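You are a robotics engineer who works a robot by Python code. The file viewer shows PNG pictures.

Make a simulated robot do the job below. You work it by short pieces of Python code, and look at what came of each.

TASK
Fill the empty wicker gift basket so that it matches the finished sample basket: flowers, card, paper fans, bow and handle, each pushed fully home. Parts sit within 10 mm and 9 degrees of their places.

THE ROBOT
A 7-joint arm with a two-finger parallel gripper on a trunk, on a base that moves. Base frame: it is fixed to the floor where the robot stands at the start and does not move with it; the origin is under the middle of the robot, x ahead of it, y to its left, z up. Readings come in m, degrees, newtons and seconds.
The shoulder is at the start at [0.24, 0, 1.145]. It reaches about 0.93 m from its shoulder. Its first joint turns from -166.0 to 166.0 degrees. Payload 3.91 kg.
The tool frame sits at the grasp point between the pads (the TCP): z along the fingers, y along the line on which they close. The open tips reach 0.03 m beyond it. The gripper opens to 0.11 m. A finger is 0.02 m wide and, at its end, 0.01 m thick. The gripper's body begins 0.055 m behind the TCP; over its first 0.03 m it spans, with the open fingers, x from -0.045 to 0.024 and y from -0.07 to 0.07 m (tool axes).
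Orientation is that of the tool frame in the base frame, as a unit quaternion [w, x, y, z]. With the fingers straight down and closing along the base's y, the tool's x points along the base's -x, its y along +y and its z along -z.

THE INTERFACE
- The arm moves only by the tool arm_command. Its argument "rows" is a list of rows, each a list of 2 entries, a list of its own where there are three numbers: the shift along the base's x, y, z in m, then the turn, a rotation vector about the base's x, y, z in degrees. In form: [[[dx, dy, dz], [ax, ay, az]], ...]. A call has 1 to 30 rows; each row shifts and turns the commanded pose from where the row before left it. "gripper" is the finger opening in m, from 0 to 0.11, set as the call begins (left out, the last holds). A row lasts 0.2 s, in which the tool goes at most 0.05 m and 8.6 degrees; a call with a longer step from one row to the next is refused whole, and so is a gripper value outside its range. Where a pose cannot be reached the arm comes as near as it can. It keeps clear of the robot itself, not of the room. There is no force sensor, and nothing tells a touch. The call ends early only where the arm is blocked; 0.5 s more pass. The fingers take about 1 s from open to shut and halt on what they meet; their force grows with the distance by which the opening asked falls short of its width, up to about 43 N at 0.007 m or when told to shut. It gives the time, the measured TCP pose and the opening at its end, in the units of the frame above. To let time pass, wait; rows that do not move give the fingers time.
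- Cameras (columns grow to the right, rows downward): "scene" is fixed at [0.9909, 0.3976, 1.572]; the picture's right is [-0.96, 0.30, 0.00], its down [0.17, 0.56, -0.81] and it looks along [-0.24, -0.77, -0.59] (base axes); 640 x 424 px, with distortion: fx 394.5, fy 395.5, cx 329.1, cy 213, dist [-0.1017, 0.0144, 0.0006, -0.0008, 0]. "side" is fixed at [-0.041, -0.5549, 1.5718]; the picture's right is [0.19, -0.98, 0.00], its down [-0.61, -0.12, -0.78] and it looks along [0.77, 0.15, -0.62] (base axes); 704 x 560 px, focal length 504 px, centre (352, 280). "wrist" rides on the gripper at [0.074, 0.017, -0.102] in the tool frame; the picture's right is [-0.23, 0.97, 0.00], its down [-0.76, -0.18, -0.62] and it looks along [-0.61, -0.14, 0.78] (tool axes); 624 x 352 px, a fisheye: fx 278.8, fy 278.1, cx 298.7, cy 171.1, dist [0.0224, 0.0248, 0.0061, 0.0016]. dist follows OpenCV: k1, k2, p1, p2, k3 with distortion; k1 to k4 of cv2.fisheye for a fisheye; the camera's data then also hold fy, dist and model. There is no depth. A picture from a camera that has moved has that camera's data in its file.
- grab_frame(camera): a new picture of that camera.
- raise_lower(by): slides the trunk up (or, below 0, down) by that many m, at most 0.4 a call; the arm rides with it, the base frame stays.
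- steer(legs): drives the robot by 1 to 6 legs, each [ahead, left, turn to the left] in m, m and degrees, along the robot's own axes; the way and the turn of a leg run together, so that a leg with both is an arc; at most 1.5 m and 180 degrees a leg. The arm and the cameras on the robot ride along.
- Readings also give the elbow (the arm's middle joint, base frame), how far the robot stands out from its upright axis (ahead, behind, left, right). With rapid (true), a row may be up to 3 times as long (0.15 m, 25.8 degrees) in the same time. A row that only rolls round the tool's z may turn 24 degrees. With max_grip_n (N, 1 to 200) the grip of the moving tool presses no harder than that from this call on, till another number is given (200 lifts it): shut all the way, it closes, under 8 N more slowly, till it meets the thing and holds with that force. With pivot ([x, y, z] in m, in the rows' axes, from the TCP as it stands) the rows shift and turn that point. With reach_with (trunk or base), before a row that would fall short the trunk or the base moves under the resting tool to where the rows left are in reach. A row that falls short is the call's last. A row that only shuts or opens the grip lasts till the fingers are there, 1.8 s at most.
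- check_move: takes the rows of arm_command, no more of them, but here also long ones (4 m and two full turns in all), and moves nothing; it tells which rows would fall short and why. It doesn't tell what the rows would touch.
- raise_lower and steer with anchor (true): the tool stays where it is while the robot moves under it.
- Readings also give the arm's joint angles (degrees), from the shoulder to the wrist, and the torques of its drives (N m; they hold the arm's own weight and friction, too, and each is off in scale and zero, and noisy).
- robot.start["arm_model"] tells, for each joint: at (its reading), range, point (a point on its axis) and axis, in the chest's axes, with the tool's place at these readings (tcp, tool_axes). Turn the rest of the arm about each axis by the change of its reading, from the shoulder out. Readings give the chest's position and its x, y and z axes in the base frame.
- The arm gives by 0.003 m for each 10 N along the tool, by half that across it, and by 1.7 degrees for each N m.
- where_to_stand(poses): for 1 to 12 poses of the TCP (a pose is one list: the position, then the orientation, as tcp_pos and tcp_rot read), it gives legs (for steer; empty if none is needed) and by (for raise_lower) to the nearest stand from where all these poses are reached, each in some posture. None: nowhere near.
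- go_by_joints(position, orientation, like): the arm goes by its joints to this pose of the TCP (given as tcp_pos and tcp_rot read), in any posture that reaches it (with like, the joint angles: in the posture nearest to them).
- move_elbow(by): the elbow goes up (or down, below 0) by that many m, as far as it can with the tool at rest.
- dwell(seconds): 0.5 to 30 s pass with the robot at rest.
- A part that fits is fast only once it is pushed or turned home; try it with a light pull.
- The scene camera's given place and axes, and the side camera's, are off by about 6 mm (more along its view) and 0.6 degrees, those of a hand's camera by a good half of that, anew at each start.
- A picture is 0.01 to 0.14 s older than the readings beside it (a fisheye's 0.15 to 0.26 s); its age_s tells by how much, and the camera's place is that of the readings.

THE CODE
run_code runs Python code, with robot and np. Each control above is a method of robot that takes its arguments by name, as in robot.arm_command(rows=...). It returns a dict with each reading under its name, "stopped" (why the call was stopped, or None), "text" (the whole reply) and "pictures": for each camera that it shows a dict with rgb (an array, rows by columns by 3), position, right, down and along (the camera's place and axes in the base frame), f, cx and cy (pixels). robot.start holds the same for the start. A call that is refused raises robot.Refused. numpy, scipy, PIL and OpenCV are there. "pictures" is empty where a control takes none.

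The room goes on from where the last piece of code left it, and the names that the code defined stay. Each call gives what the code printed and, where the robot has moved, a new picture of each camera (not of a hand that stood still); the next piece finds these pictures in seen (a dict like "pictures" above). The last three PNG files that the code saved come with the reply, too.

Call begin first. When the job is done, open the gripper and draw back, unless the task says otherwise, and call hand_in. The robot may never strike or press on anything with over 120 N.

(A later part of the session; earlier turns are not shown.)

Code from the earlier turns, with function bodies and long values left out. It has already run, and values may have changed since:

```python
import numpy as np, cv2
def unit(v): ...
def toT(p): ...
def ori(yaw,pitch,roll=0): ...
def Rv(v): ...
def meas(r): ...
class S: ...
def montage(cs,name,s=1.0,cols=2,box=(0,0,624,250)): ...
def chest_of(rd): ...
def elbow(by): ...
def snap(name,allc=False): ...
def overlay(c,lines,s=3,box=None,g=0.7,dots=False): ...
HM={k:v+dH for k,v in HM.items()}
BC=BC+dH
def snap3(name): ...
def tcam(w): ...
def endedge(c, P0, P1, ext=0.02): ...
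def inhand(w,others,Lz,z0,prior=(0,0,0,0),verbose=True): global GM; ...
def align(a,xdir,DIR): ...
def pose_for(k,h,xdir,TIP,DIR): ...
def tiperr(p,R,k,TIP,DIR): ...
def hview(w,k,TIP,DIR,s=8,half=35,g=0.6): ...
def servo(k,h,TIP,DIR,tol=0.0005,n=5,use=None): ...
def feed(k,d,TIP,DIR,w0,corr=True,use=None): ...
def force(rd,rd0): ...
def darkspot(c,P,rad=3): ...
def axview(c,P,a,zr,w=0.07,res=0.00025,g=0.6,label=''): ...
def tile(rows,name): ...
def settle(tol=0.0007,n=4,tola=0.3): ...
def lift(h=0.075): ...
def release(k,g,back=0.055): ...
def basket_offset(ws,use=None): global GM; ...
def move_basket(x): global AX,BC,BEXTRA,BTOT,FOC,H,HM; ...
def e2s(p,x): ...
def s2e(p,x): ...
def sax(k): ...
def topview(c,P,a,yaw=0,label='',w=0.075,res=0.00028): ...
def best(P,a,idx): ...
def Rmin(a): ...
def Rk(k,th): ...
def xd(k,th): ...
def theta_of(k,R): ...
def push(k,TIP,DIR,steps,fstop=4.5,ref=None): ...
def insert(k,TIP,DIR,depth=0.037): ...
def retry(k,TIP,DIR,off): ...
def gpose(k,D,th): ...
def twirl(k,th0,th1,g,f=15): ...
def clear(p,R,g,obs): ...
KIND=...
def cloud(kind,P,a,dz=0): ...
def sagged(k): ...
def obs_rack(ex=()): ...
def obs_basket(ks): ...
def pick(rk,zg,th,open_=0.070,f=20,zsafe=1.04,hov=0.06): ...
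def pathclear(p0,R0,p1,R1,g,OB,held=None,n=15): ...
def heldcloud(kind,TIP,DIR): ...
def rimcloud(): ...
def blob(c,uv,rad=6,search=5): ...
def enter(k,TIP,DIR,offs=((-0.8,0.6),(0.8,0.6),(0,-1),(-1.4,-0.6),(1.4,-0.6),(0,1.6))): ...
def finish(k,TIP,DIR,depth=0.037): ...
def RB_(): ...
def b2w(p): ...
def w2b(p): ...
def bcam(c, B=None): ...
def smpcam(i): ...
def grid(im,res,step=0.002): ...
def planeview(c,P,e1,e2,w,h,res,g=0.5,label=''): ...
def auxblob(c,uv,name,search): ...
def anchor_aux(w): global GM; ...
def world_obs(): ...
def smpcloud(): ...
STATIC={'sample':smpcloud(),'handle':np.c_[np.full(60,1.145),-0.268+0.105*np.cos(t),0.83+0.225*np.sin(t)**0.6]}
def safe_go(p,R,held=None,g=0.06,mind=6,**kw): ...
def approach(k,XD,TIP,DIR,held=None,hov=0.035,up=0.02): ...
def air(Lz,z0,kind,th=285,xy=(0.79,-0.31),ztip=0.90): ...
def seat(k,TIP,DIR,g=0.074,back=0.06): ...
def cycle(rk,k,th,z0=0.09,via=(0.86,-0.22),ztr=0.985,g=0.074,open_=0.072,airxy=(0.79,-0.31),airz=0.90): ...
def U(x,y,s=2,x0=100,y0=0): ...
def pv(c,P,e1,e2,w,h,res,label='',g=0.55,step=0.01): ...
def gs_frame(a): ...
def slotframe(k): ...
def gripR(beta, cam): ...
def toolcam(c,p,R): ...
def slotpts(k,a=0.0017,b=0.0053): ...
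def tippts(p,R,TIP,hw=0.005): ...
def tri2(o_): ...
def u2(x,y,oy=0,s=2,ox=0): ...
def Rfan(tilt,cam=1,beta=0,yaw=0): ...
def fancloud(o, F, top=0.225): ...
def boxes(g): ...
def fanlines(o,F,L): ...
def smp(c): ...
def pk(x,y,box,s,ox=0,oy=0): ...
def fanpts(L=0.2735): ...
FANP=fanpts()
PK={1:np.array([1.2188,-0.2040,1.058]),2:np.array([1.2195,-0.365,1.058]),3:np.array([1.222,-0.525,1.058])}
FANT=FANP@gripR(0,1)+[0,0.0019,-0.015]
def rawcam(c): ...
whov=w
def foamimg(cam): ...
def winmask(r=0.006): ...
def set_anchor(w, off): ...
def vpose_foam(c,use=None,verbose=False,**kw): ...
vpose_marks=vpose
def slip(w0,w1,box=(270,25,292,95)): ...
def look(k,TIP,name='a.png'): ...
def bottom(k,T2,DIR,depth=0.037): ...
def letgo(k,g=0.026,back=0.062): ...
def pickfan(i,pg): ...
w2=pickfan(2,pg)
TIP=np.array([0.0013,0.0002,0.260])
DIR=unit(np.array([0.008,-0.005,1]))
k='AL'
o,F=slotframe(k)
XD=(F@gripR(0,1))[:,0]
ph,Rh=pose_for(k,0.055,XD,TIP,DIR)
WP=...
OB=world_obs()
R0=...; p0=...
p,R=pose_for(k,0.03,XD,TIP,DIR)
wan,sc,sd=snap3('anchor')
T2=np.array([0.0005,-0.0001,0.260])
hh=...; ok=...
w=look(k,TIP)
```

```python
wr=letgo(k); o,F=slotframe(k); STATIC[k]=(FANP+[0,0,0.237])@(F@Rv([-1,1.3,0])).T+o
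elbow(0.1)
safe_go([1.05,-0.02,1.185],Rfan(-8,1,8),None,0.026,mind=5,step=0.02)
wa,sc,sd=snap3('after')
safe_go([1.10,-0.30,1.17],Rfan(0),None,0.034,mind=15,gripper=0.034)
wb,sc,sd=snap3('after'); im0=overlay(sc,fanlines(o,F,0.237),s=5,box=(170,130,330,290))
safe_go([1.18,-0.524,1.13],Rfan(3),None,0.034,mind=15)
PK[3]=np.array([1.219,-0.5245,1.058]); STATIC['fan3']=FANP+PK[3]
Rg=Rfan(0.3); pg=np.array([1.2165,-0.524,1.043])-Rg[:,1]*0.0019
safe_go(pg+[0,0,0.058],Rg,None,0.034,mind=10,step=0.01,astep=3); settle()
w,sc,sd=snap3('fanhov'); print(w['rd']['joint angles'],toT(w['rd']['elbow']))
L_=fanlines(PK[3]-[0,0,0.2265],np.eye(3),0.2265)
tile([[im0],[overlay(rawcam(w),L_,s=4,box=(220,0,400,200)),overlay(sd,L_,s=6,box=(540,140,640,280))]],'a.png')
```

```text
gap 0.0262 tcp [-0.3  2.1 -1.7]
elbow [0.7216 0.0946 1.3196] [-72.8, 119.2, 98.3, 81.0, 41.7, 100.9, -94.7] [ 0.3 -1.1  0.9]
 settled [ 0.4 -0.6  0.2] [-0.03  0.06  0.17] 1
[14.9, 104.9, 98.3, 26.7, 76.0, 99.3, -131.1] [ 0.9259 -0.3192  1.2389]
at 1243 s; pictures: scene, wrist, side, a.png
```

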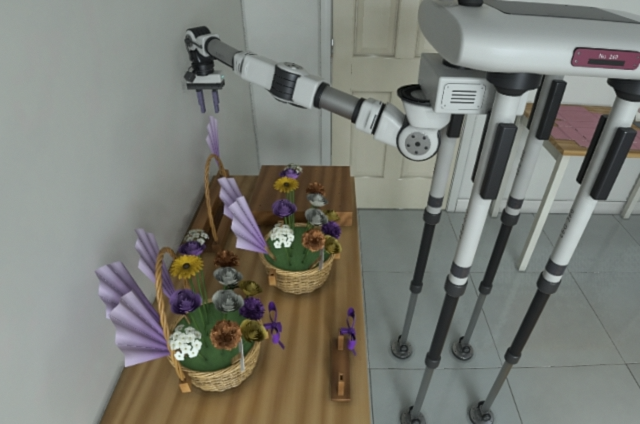

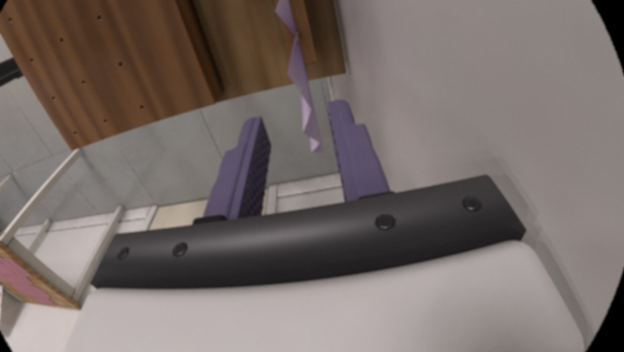

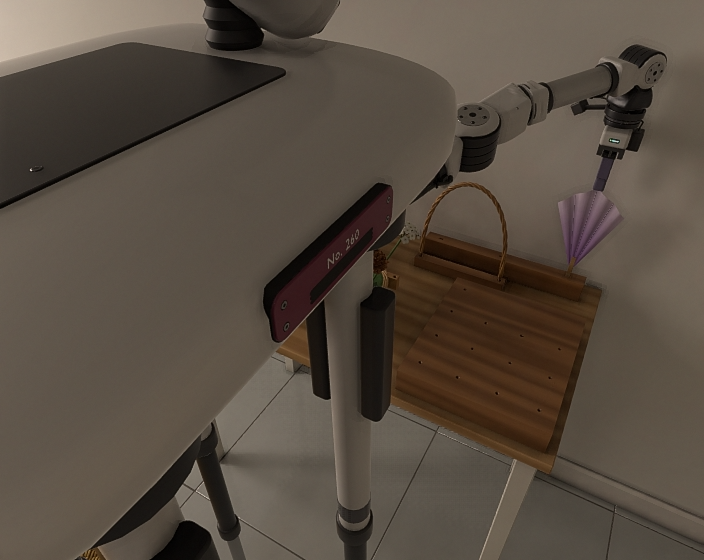

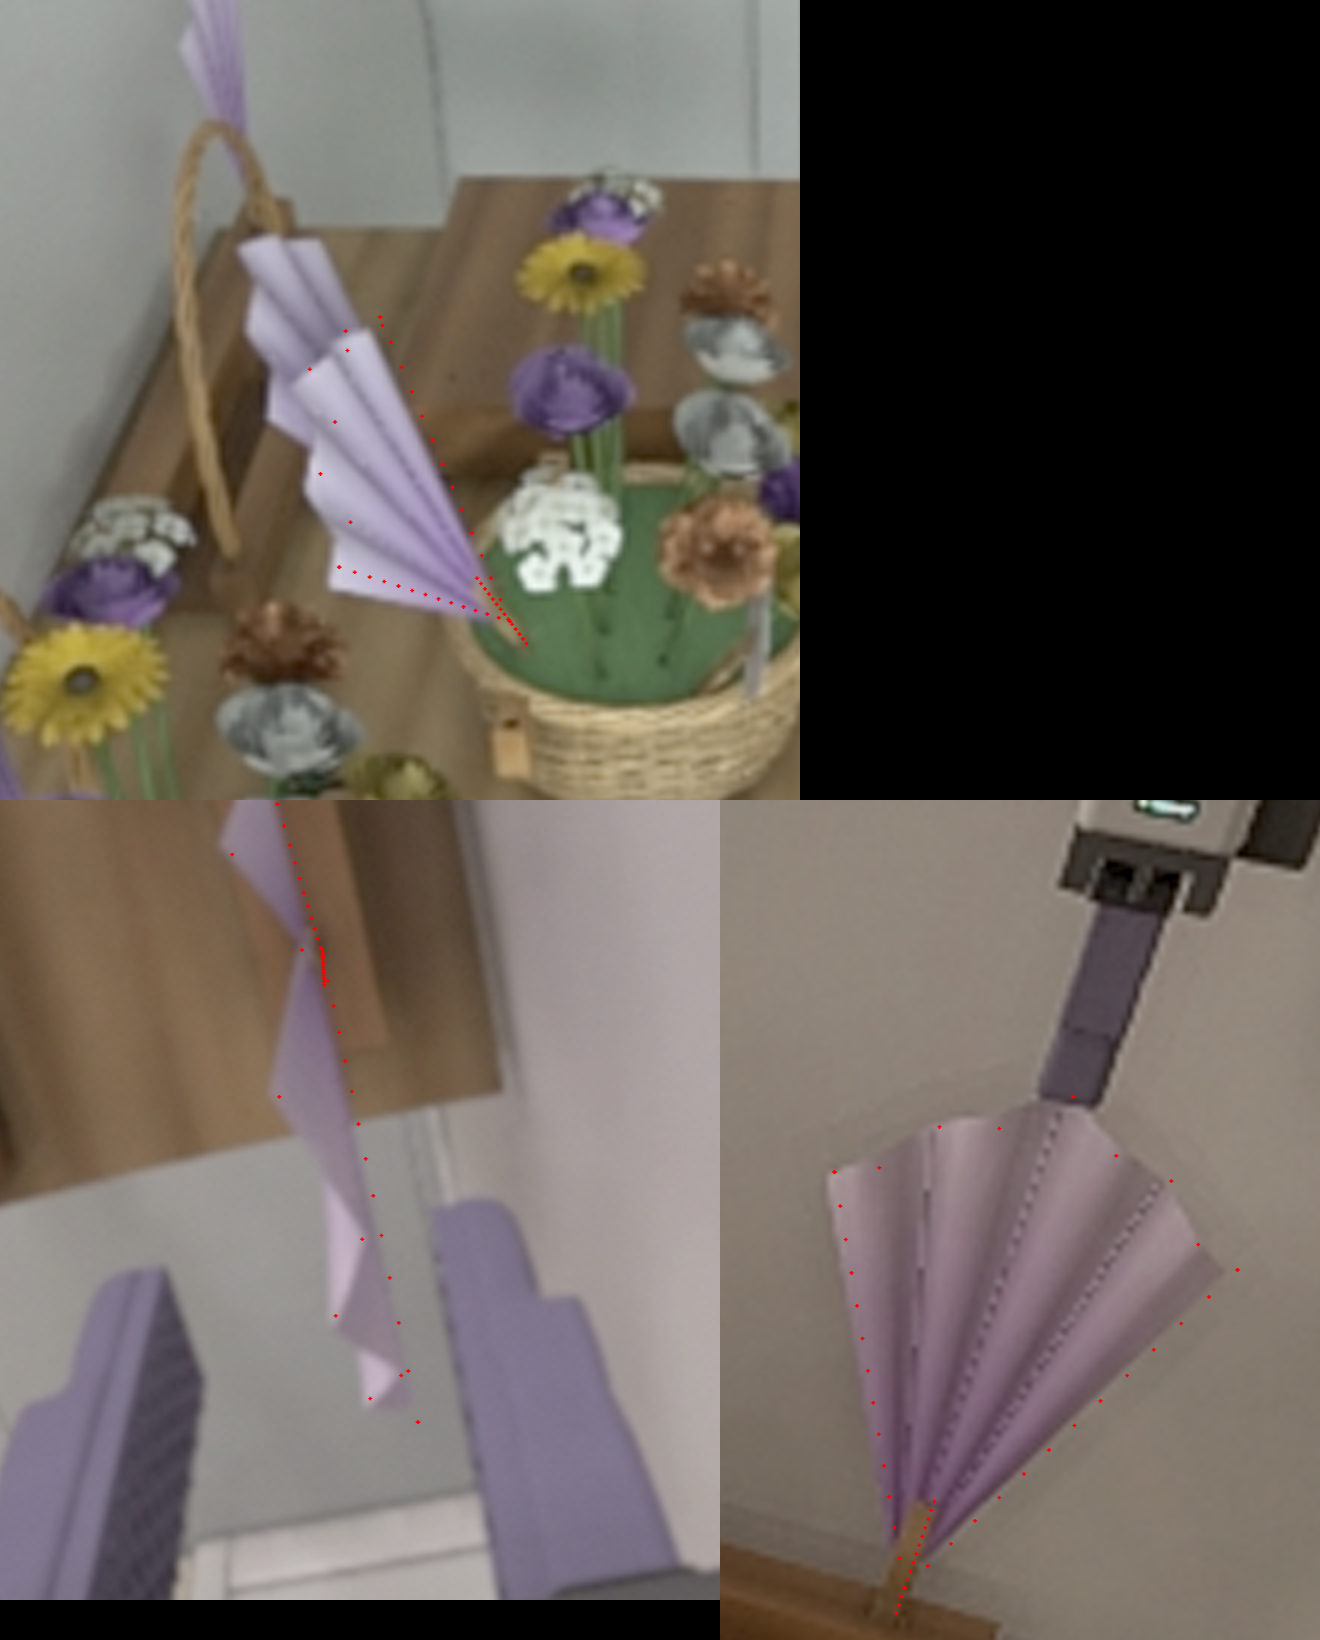

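```python
pg=np.array([1.2162,-0.5232,1.043])-Rg[:,1]*0.0019
w3=pickfan(3,pg)
```

```text
settled [ 0.3  0.6 -1.5] [-0.08  0.06  0.13] 0
[ 0.1 -0.9  0.1] [ 1.2146 -0.5226  1.0416]
gap 0.0085 tcp [ 1.  1. -1.]
[ 0.4 -0.2  0.2] [ 1.2146 -0.5226  1.0415]
[-0.2  0.1 -0.2] [ 1.2154 -0.5234  1.0495] 0.0085 (array([0., 0.]), 0.998686671257019)
[-0.1  0.3 -0.7] [ 1.2154 -0.5235  1.0698] 0.0085 (array([0., 0.]), 0.9981504678726196)
[-0.3  0.7 -0.2] [ 1.2156 -0.5226  1.1076] 0.0085 (array([-0.25, -1.  ]), 0.9740747809410095)
vs first fan (array([1.75, 3.75]), 0.9176433086395264)
at 1256 s; pictures: scene, wrist, side, a.png
```

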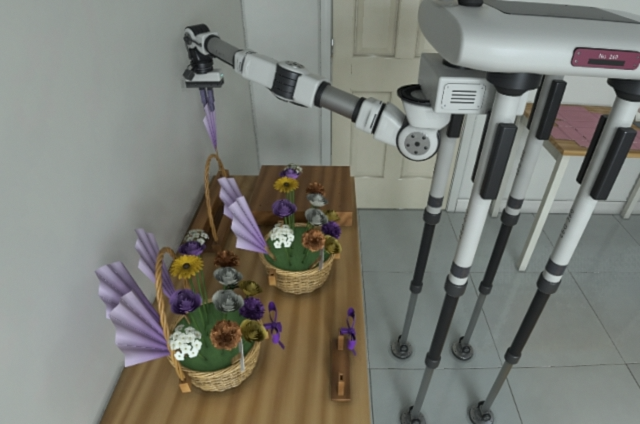

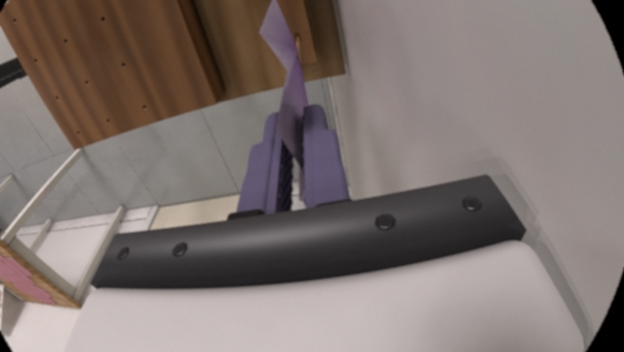

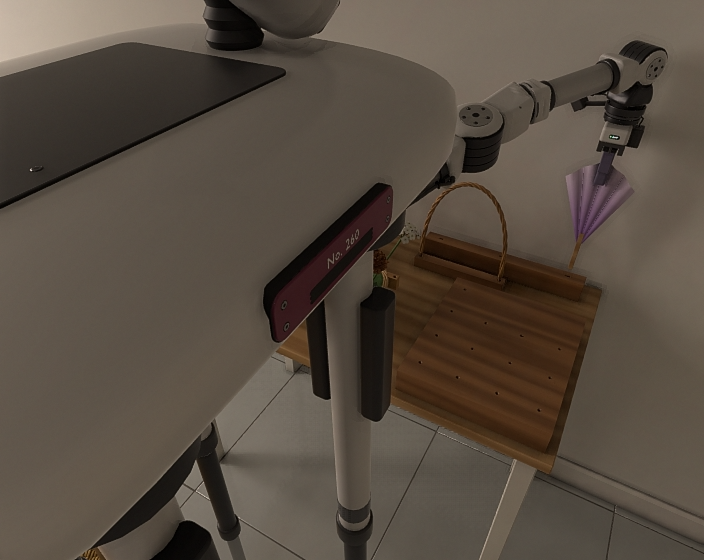

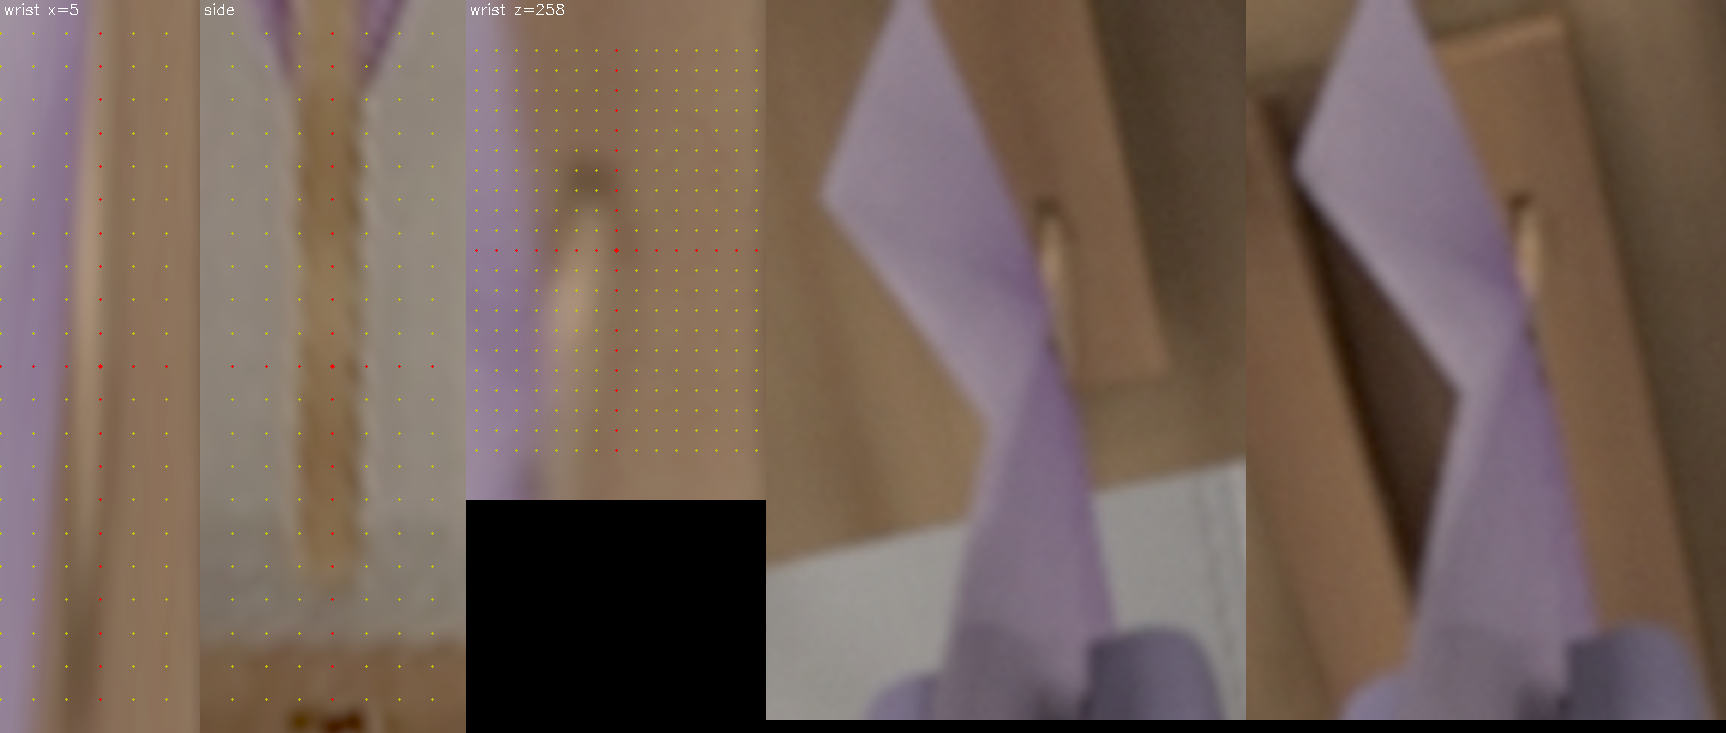

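```python
TIP=np.array([0.0003,-0.0002,0.2585]); DIR=unit(np.array([0.008,-0.005,1]))
k='AR'; o,F=slotframe(k); XD=(F@gripR(0,1))[:,0]
ph,Rh=pose_for(k,0.05,XD,TIP,DIR)
WP=[([1.18,-0.50,1.135],Rfan(1)),([1.09,-0.47,1.165],Rfan(-2)),([1.045,-0.34,1.17],Rfan(-14,1,-5)),(ph,Rh)]
OB=world_obs(); p0,R0=S.p,S.R
for p,R in WP:
    print(np.round(p,3),pathclear(p0,R0,np.array(p),R,0.008,OB,FANT[::2])); p0,R0=np.array(p),R
for j,(p,R) in enumerate(WP):
    if j in (2,): elbow(0.08)
    o_=safe_go(p,R,FANT[::2],0.008,mind=10,step=0.02); print(o_['joint angles'],np.round(toT(o_['elbow']),2))
p,R=pose_for(k,0.03,XD,TIP,DIR)
safe_go(p-R[:,0]*0.008,R,FANT[::2],0.008,mind=6,step=0.008); settle()
wan,sc,sd=snap3('anchor'); print(slip(w3,wan))
tile([[pv(rawcam(wan),o,F[:,0],-F[:,1],0.03,0.05,0.00008,'',step=0.002),pv(rawcam(wan),BC,[1,0,0],[0,-1,0],0.22,0.22,0.0003,'',step=0.01),pv(tcam(wan),[0.0,0.002,0.2585],[0,1,0],[-1,0,0],0.03,0.05,0.0001,'',step=0.002)]],'a.png')
```

```text
[ 1.18  -0.5    1.135] (np.float64(13.0), 'wall', 0, np.float64(0.0))
[ 1.09  -0.47   1.165] (np.float64(48.0), 'wall', 0, np.float64(0.0))
[ 1.045 -0.34   1.17 ] (np.float64(93.9), 'handle', 'held', np.float64(0.43))
[ 1.037 -0.209  1.157] (np.float64(32.7), 'rim', 'held', np.float64(0.93))
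[2.5, 109.8, 94.6, 49.3, 72.8, 98.9, -141.6] [ 0.93 -0.24  1.27]
[-11.7, 114.9, 87.5, 75.0, 64.4, 99.4, -155.4] [ 0.92 -0.16  1.3 ]
elbow [ 0.9    -0.1716  1.3445] [-11.2, 123.0, 98.5, 75.0, 54.1, 92.3, -151.1] [0.4 0.1 0.1]
[-30.4, 120.1, 87.8, 87.8, 50.5, 104.6, -149.0] [ 0.88 -0.07  1.33]
[-44.7, 121.8, 88.9, 95.2, 56.3, 109.7, -142.8] [ 0.83 -0.01  1.34]
 settled [ 0.2  0.3 -0.1] [ 0.14  0.11 -0.05] 2
(array([-0.5 ,  0.25]), 0.9704738855361938)
at 1269 s; pictures: scene, wrist, side, a.png
```

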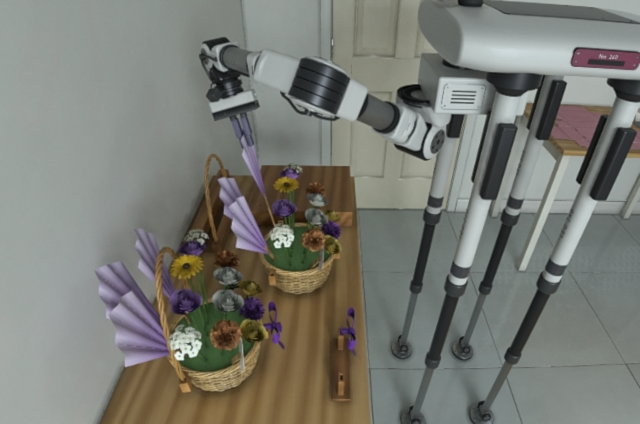

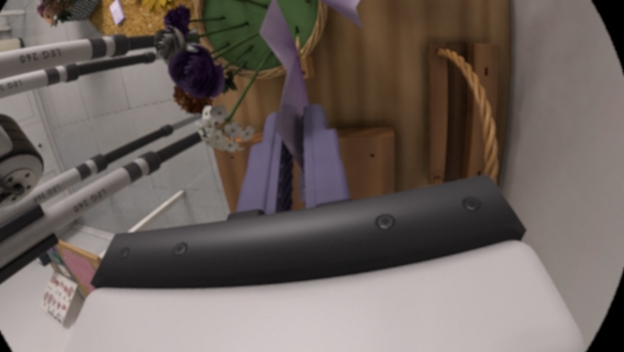

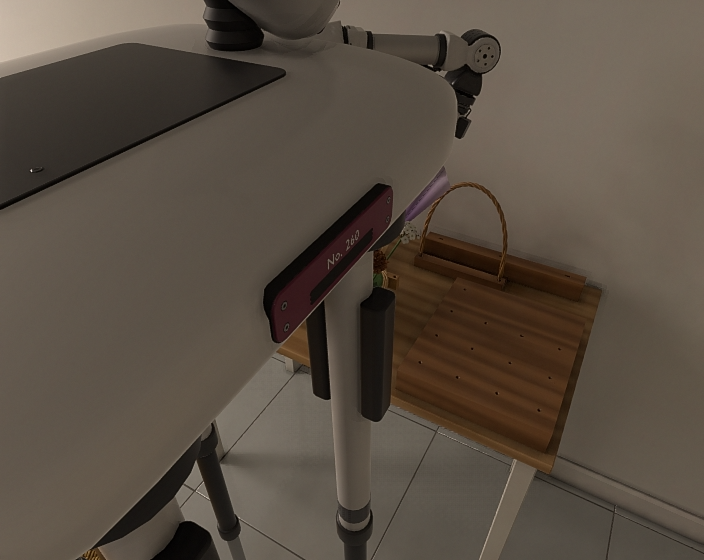

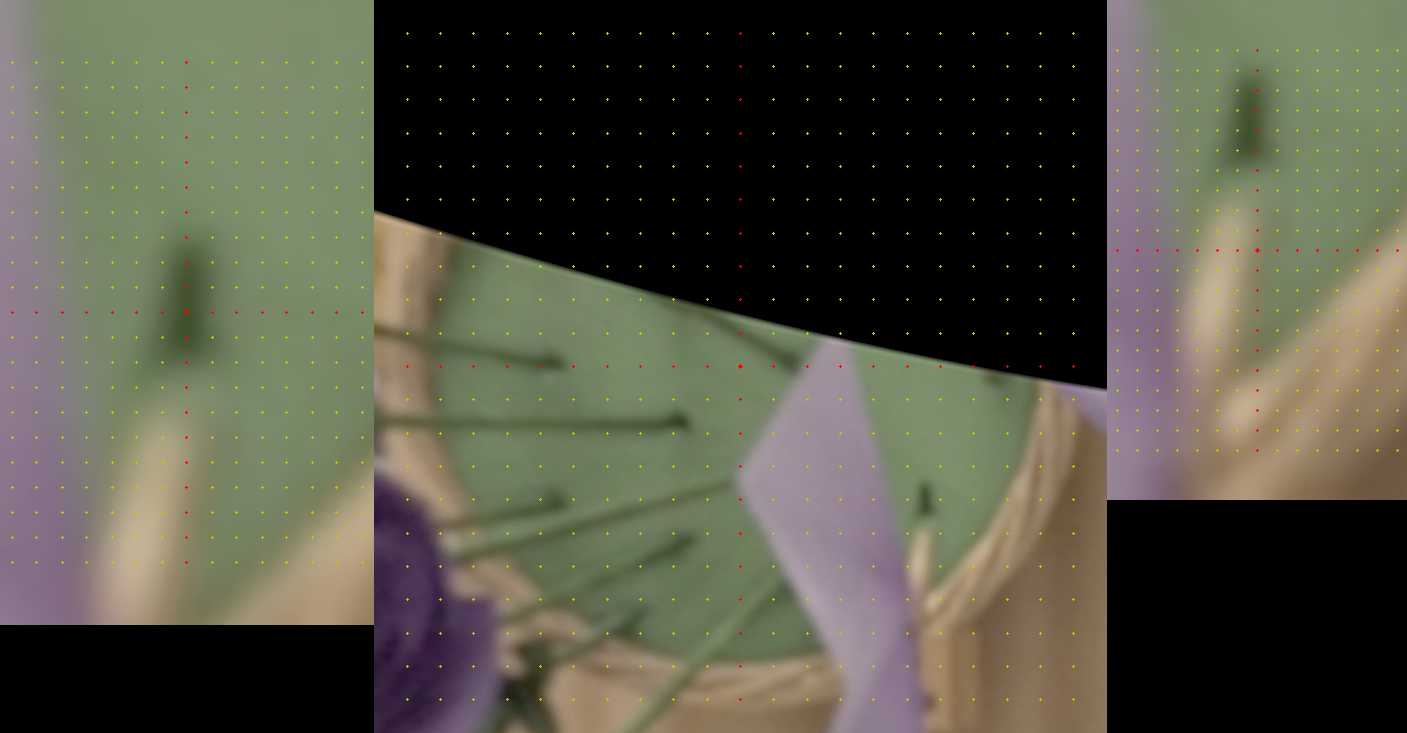

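```python
set_anchor(wan,F[:,0]*0.0002+F[:,1]*0.0006)
TIP=T2=np.array([0.0001,-0.0004,0.2585])
w,hh,lat=servo(k,0.014,TIP,DIR,tol=0.001,n=3)
w,hh,lat=servo(k,0.006,TIP,DIR,n=6); look(k,TIP,'b.png')
S.hc=hh; S.lat=np.zeros(3); S.w0=w; S.wprev=w
w,hh,ok=push(k,T2,DIR,(0.004,0.003,0.003,0.003,0.003),fstop=3.0); print(ok)
if ok: w,hh,ok=bottom(k,T2,DIR)
w=look(k,TIP)
```

```text
h 29.9 lat [-7.82 -0.53] ang [-0.08 -0.16] nh 0.99
 h 14.8 lat [-1.04  0.38] ang [-0.1  -0.17] nh 0.92
 h 14.2 lat [-0.11 -0.55] ang [-0.05 -0.2 ] nh 0.92
 h 14.2 lat [-0.06 -0.59] ang [-0.05 -0.2 ] nh 0.92
 h 6.5 lat [-0.41  0.51] ang [-0.18 -0.15] nh 0.92
 h 6.5 lat [-0.29  0.5 ] ang [-0.15 -0.19] nh 0.92
 h 6.2 lat [-0.23 -0.42] ang [-0.12 -0.18] nh 0.92
foam shift [0.06 0.41 0.1 ] ncc 0.91 3808
  cmd 2.2 h 2.7 dF 0.2 [-0.2  0.1] lat [0.3 0.6] slip [0.   0.25] nh 0.92
  cmd -0.8 h -0.8 dF 0.1 [-0.  -0.1] lat [-0.7  0.3] slip [0.25 0.5 ] nh 0.94
  cmd -3.8 h -3.6 dF -0.7 [0.2 0.4] lat [ 0.7 -0.1] slip [0.25 0.5 ] nh 0.93
  cmd -6.8 h -7.5 dF 0.5 [-0.2 -0.3] lat [ 0.5 -0.4] slip [0.25 0.5 ] nh 0.95
  cmd -9.8 h -9.6 dF 0.7 [-0.2  0.7] lat [-0.2 -0.1] slip [0.   0.25] nh 0.94
True
  cmd -17.2 h -16.8 dF -0.5 [-0.2 -0.2] lat [-0.2 -0.3] slip [0.25 0.75] nh 0.94
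  cmd -24.6 h -23.2 dF -0.4 [ 0.4 -0.8] lat [-0.1 -0.5] slip [0.25 0.75] nh 0.93
  cmd -32.0 h -32.0 dF -0.3 [-0.  -0.1] lat [ 0.2 -0.4] slip [0.25 0.75] nh 0.93
  cmd -35.0 h -34.7 dF 0.0 [-0.   0.9] lat [0.2 0.2] slip [0.  0.5] nh 0.95
  cmd -37.0 h -36.4 dF 1.3 [0.2 0.7] lat [ 0.1 -0. ] slip [0.  0.5] nh 0.94
  cmd -38.5 h -38.3 dF 1.8 [ 0.4 -0.7] lat [ 0.2 -0.1] slip [0.  0.5] nh 0.93
  cmd -40.0 h -37.7 dF 5.5 [-0.2 -0.2] lat [0.4 0. ] slip [0.  0.5] nh 0.92
stop at -37.7 by force True
foam shift [ 0.25 -0.39 -0.18] ncc 0.93 4087
at 1291 s; pictures: scene, wrist, side, b.png, a.png
```

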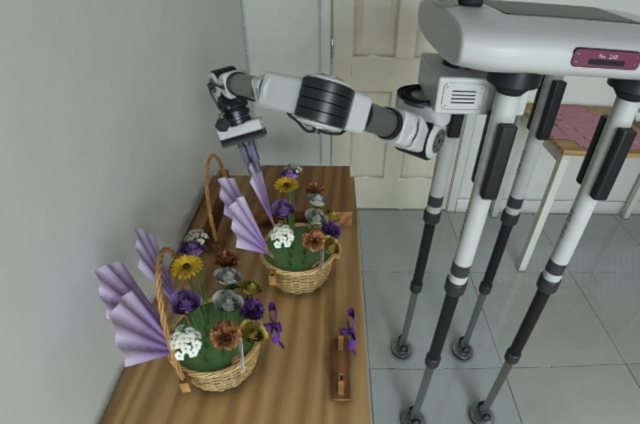

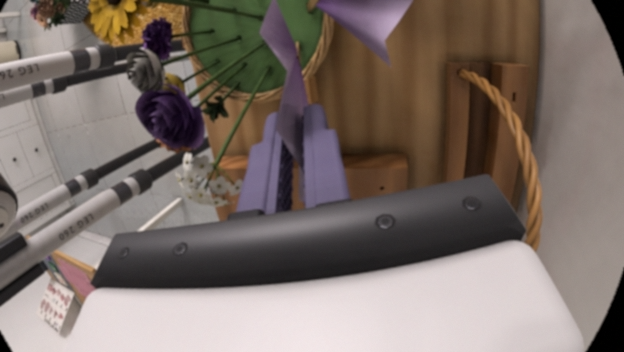

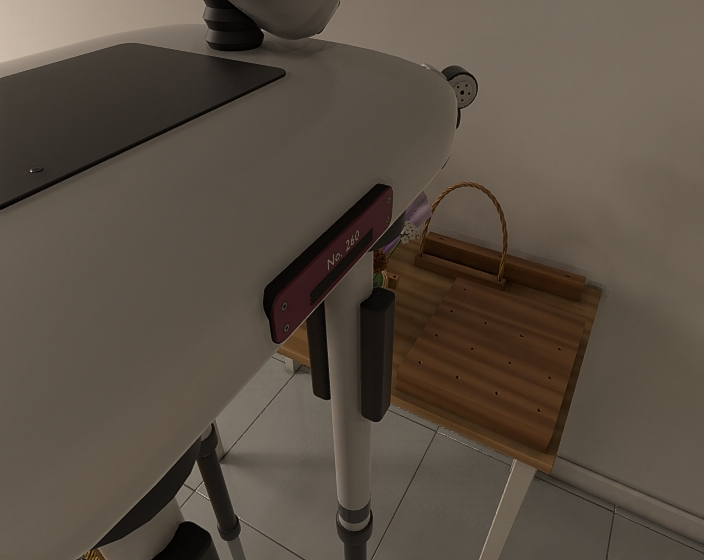

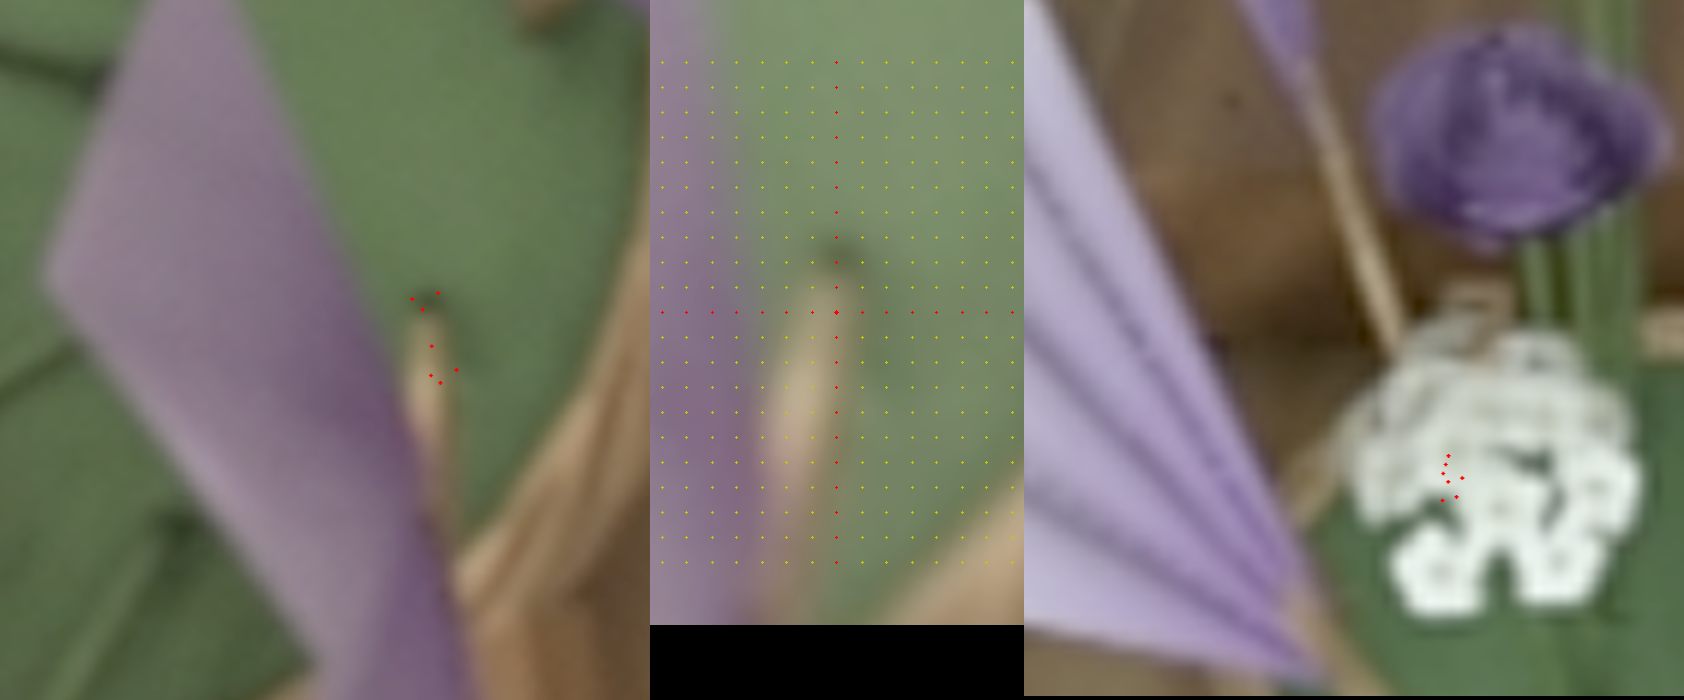

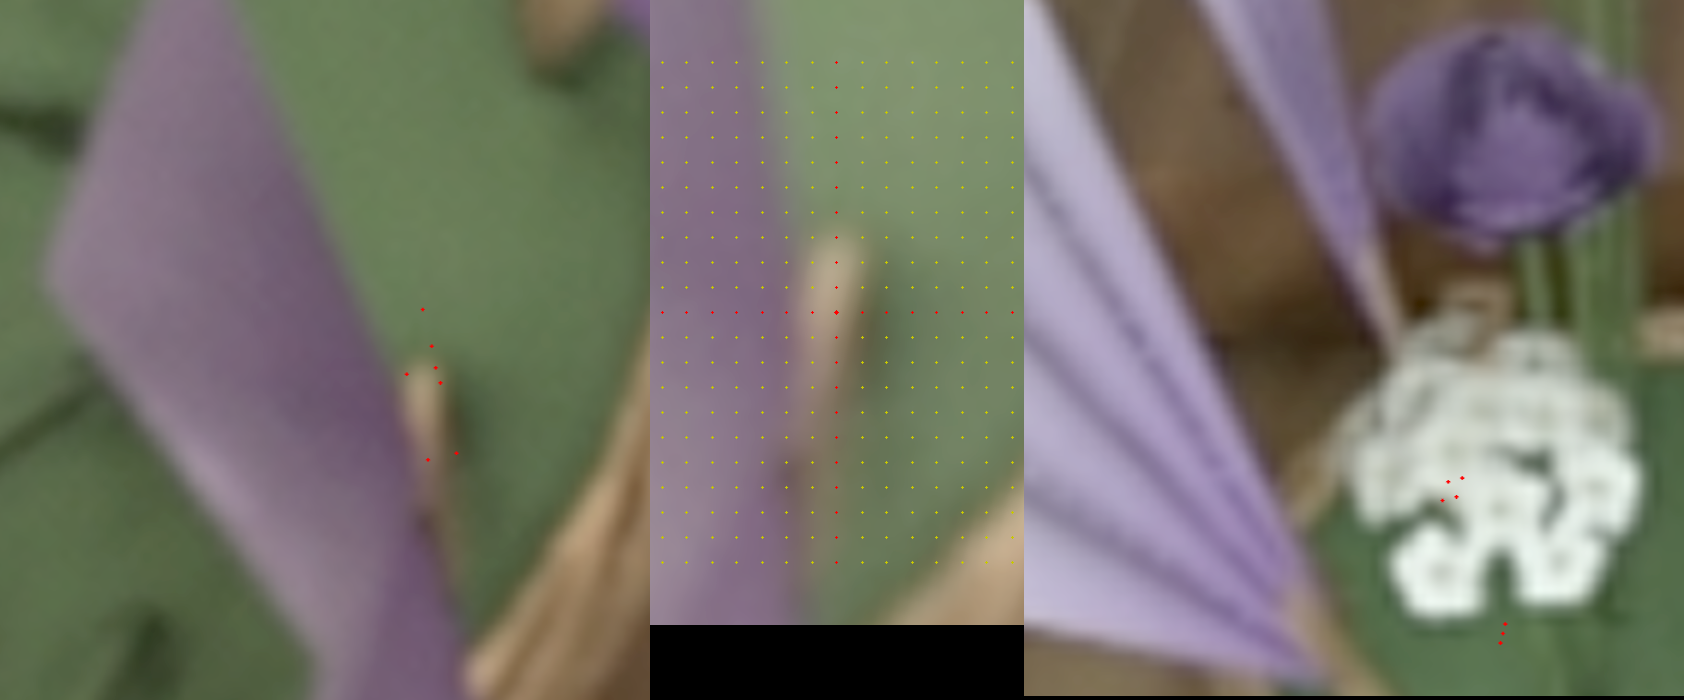

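```python
wr=letgo(k); o,F=slotframe(k); STATIC[k]=(FANP+[0,0,0.237])@(F@Rv([1,1.3,0])).T+o
vpose=vpose_marks
safe_go([1.01,-0.21,1.20],Rfan(0),None,0.026,mind=5,step=0.02)
wa,sc,sd=snap3('after')
safe_go([0.90,-0.12,1.22],Rfan(15),None,0.026,mind=25)
S.last=robot.steer(legs=[[-0.2,0.13,0]],anchor=True); print(S.last['text'][:600])
S.p,S.R=meas(S.last); print(S.p,chest_of(S.last)[0])
montage([S.shots[i] for i in (482,486,487,491,19,20,21,36,54)],'a.png',s=1.0,cols=3,box=(0,0,624,270))
```

```text
gap 0.0263 tcp [ 0.1 -0.6 -0.6]
time_s: 1304.3
tcp_pos: [0.8116, -0.4052, 1.2188]
tcp_rot: [0.106, 0.804, 0.579, 0.078]
finger_gap: 0.0263
joint angles: [-49.9, 119.2, 73.8, 97.3, 70.7, 91.3, -142.9]
joint torques: [-0.65, 15.25, -7.1, -3.84, 0.17, -0.14, 0.0]
elbow: [0.6258, -0.0602, 1.3337]
trunk travel left (down, up): [-0.664, 0.018]
robot x, y, heading: [0.1172, -0.1233, -18.0]
stands out: [0.787, 0.34, 0.34, 0.34]
chest position: [0.2514, -0.1662, 1.1491]
chest axes: [[0.9509, -0.3095, -0.0001], [0.3095, 0.9509, 0.0002], [0.0001, -0.0002, 1.0]]
[ 0.8985 -0.1252  1.2188] [ 0.2913 -0.0773  1.1491]
at 1304 s; pictures: scene, wrist, side, a.png
```

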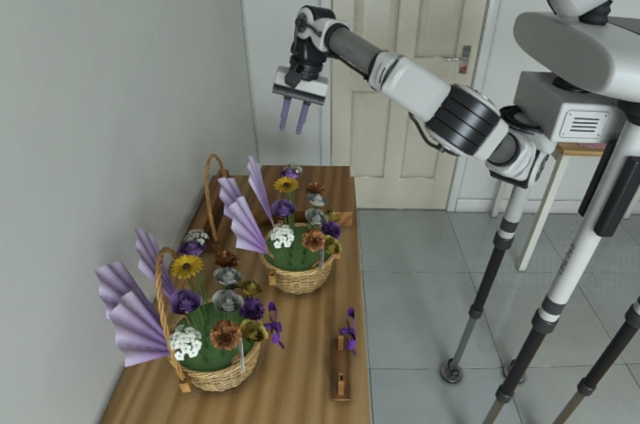

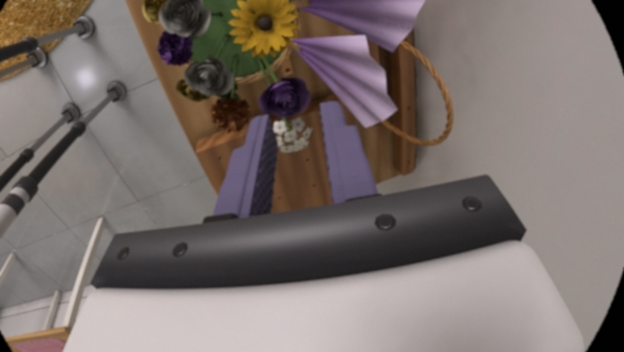

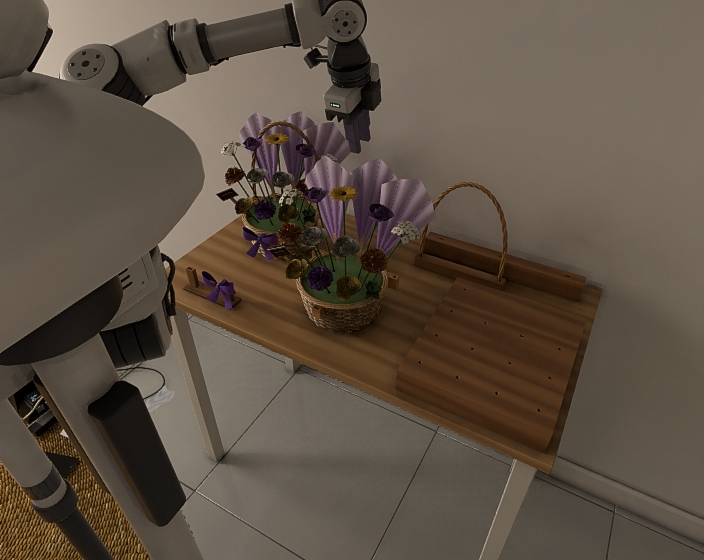

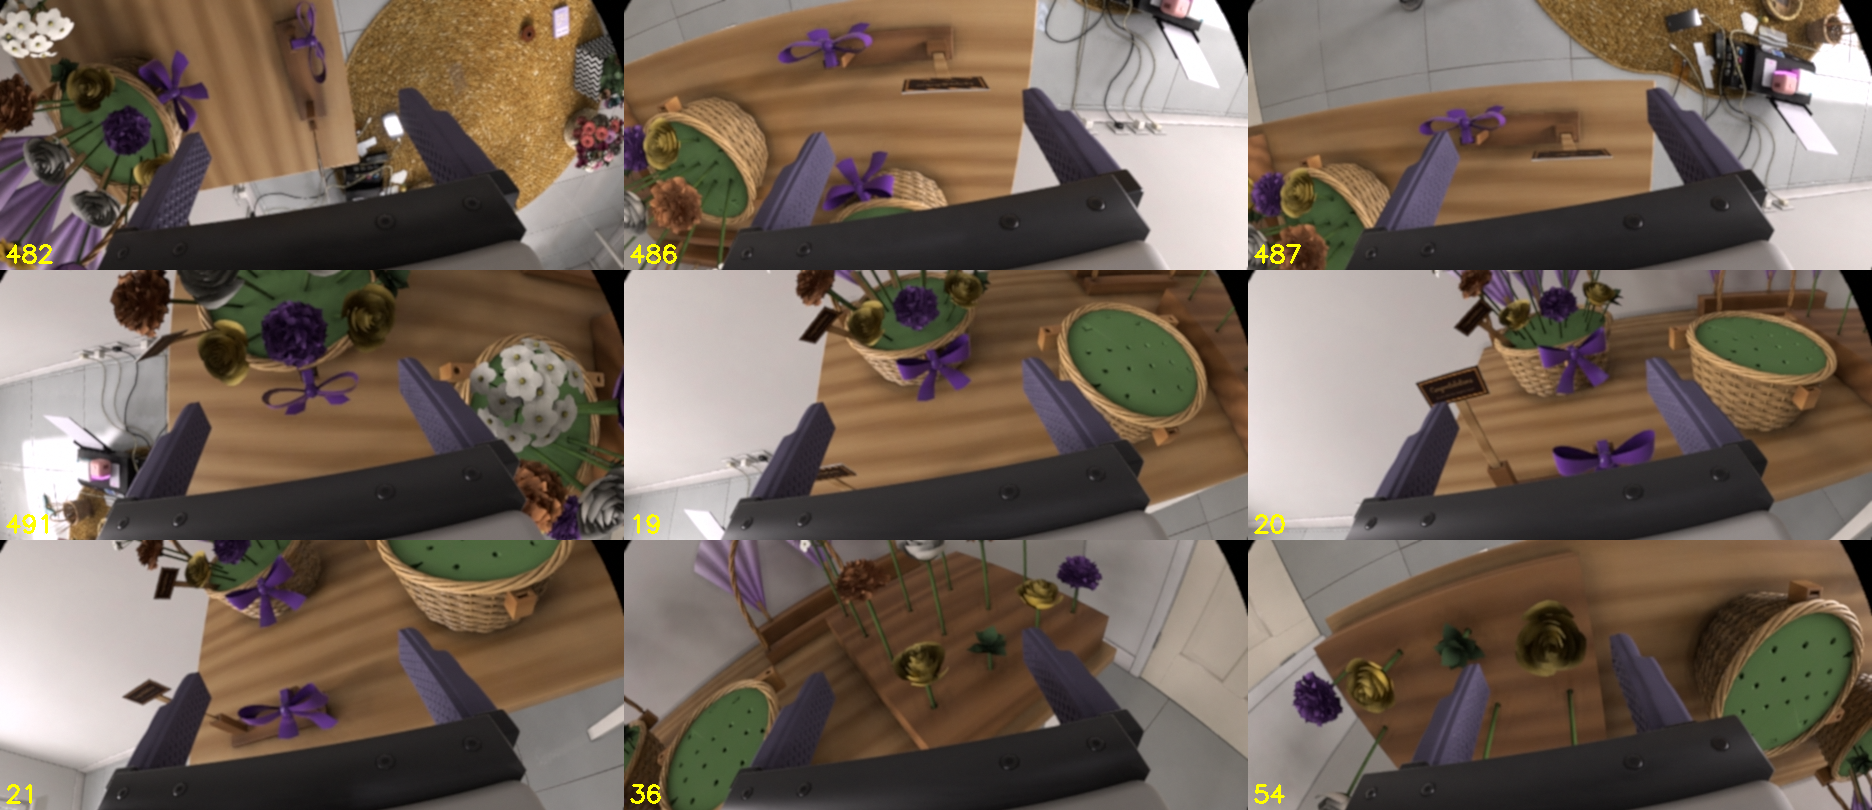

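```python
print(STATIC['bowstand'].min(0),STATIC['bowstand'].max(0))
for k_ in ('F1','F2','F3'): 
    c_=cloud(KIND[k_],HM[k_],sagged(k_),13.3); print(k_,c_.min(0),c_.max(0))
safe_go([0.76,-0.08,1.17],ori(0,70,-30),None,0.11,mind=25,gripper=0.11)
bs=[]
for p,R in (([0.70,-0.10,1.0],ori(0,75,0)),([0.72,-0.10,0.95],ori(0,55,0)),([0.735,-0.05,0.93],ori(0,80,-80)),([0.72,0.14,0.96],ori(0,70,0)),([0.73,0.14,0.90],ori(0,35,0))):
    try:
        print(clear(np.array(p),R,0.11,world_obs()))
        safe_go(p,R,None,0.11,mind=12); w=snap('bowlook'); bs.append(w); print(w['i'],w['rd']['joint angles'],np.round(toT(w['rd']['elbow']),2))
    except RuntimeError as e: print(e); continue
montage(bs,'a.png',s=1.5,cols=2,box=(0,0,624,270))
```

```text
[0.76  0.1   0.865] [0.79  0.2   0.865]
F1 [ 0.7838 -0.0572  0.8707] [ 0.8434 -0.0017  0.952 ]
F2 [ 0.7848 -0.1163  0.8707] [ 0.8436 -0.0611  0.9562]
F3 [ 0.785  -0.1758  0.8707] [ 0.8442 -0.1204  0.9519]
(np.float64(80.7), 'F1', 4)
CHECK: would fall short: row 7, 9 (row 7: joint 4 at its end (1 is at the shoulder); short by 0.016 m and 3.0 degrees; the last pose is in reach with the trunk moved by -0.05 m; with reach_with the robot looks for a place from which the rows are in reach)
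not reachable
(np.float64(38.6), 'F1', 4)
CHECK: would fall short: row 5, 6, 7, 8, 9 (row 5: joint 4 at its end (1 is at the shoulder); short by 0.019 m and 3.0 degrees; the last pose is in reach with the trunk moved by -0.2 m; with reach_with the robot looks for a place from which the rows are in reach)
not reachable
(np.float64(0.0), 'F1', 7)
path (np.float64(0.0), 'F2', 7, np.float64(0.86))
too close
(np.float64(73.0), 'bowstand', 4)
735 [-106.2, 80.1, 83.3, 135.6, 101.4, 84.1, -27.7] [0.32 0.27 1.08]
(np.float64(14.7), 'bowstand', 4)
time_s: 1313.0
tcp_pos: [0.7349, -0.0988, 0.9099]
tcp_rot: [0.069, 0.896, -0.147, 0.412]
finger_gap: 0.1099
joint angles: [-139.4, 18.5, 96.4, 141.9, 135.5, 89.5, 15.5]
joint torques: [-0.25, 3.32, -1.5, 5.15, -0.38, -0.7, -0.06]
elbow: [0.3166, -0.0817, 0.8011]
out of reach, approached as far as the arm can: row 6 (row 6: the arm would meet the robot's body; short by 0.005 m and 3.0 degrees)
joints allow a turn about the tool's z of: [0.0, -200.0]
trunk travel left (down, up): [-0.662, 0.021]
robot x, y, heading: [0.1171, -0.1233, -18.0]
stands out: [0.61, 0.34, 0.34, 0.34]
chest position: [0.2507, -0.1658, 1.1453]
chest axes: [[0.9509, -0.3094, 0.0], [0.3094, 0.9509, -0.0001], [0.0001, 0.0001, 1.0]]
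stopped or off
at 1313 s; pictures: scene, wrist, side, a.png
```

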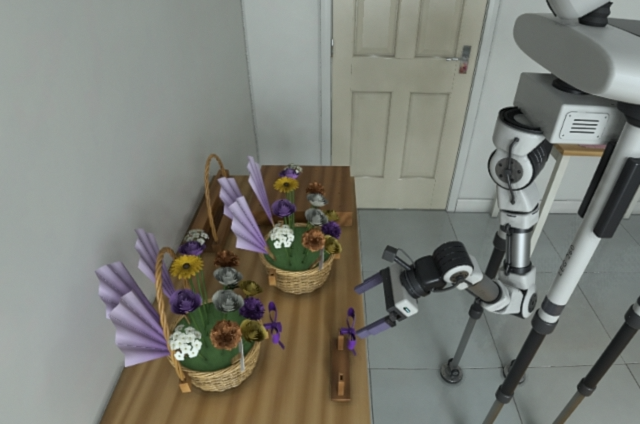

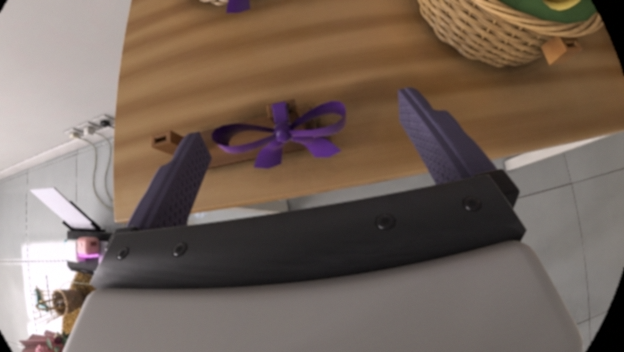

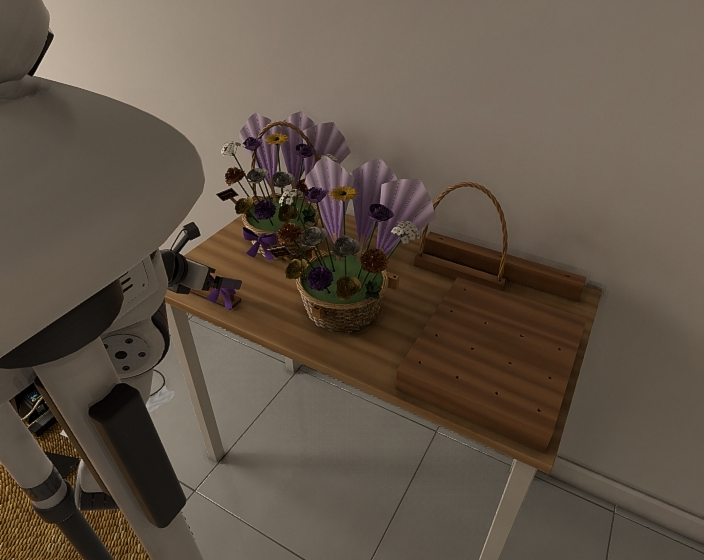

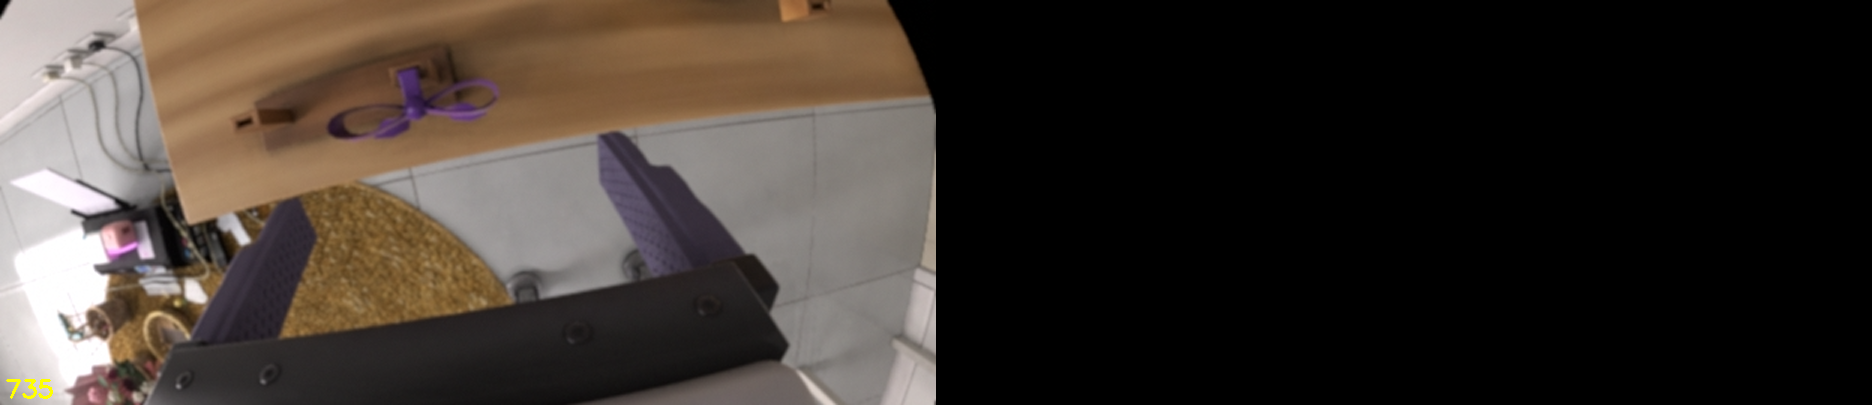

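```python
w=snap('bowlook'); bs.append(w)
S.last=robot.steer(legs=[[-0.18,0,0]],anchor=True); print(S.last['text'][:600])
S.p,S.R=meas(S.last); print(S.p,chest_of(S.last)[0],toT(S.last['elbow']))
tile([[overlay(rawcam(bs[0]),[],s=5,box=(190,10,370,120))],[overlay(rawcam(bs[1]),[],s=5,box=(190,70,370,190))]],'a.png')
```

```text
time_s: 1317.8
tcp_pos: [0.7333, -0.0956, 0.9093]
tcp_rot: [0.069, 0.897, -0.147, 0.41]
finger_gap: 0.1099
joint angles: [-85.0, 35.5, 67.7, 117.2, 141.9, 75.5, -3.1]
joint torques: [-0.79, 11.82, -4.24, 5.16, -0.01, -0.72, -0.02]
elbow: [0.291, 0.0492, 0.8601]
trunk travel left (down, up): [-0.661, 0.021]
robot x, y, heading: [-0.0544, -0.066, -17.8]
stands out: [0.789, 0.34, 0.34, 0.34]
chest position: [0.0773, -0.1102, 1.1457]
chest axes: [[0.9519, -0.3064, -0.0003], [0.3064, 0.9519, 0.0], [0.0003, -0.0001, 1.0]]
[0.7255 0.1433 0.9093] [ 0.1084 -0.0798  1.1457] [0.2601 0.1394 0.8601]
at 1318 s; pictures: scene, wrist, side, a.png
```

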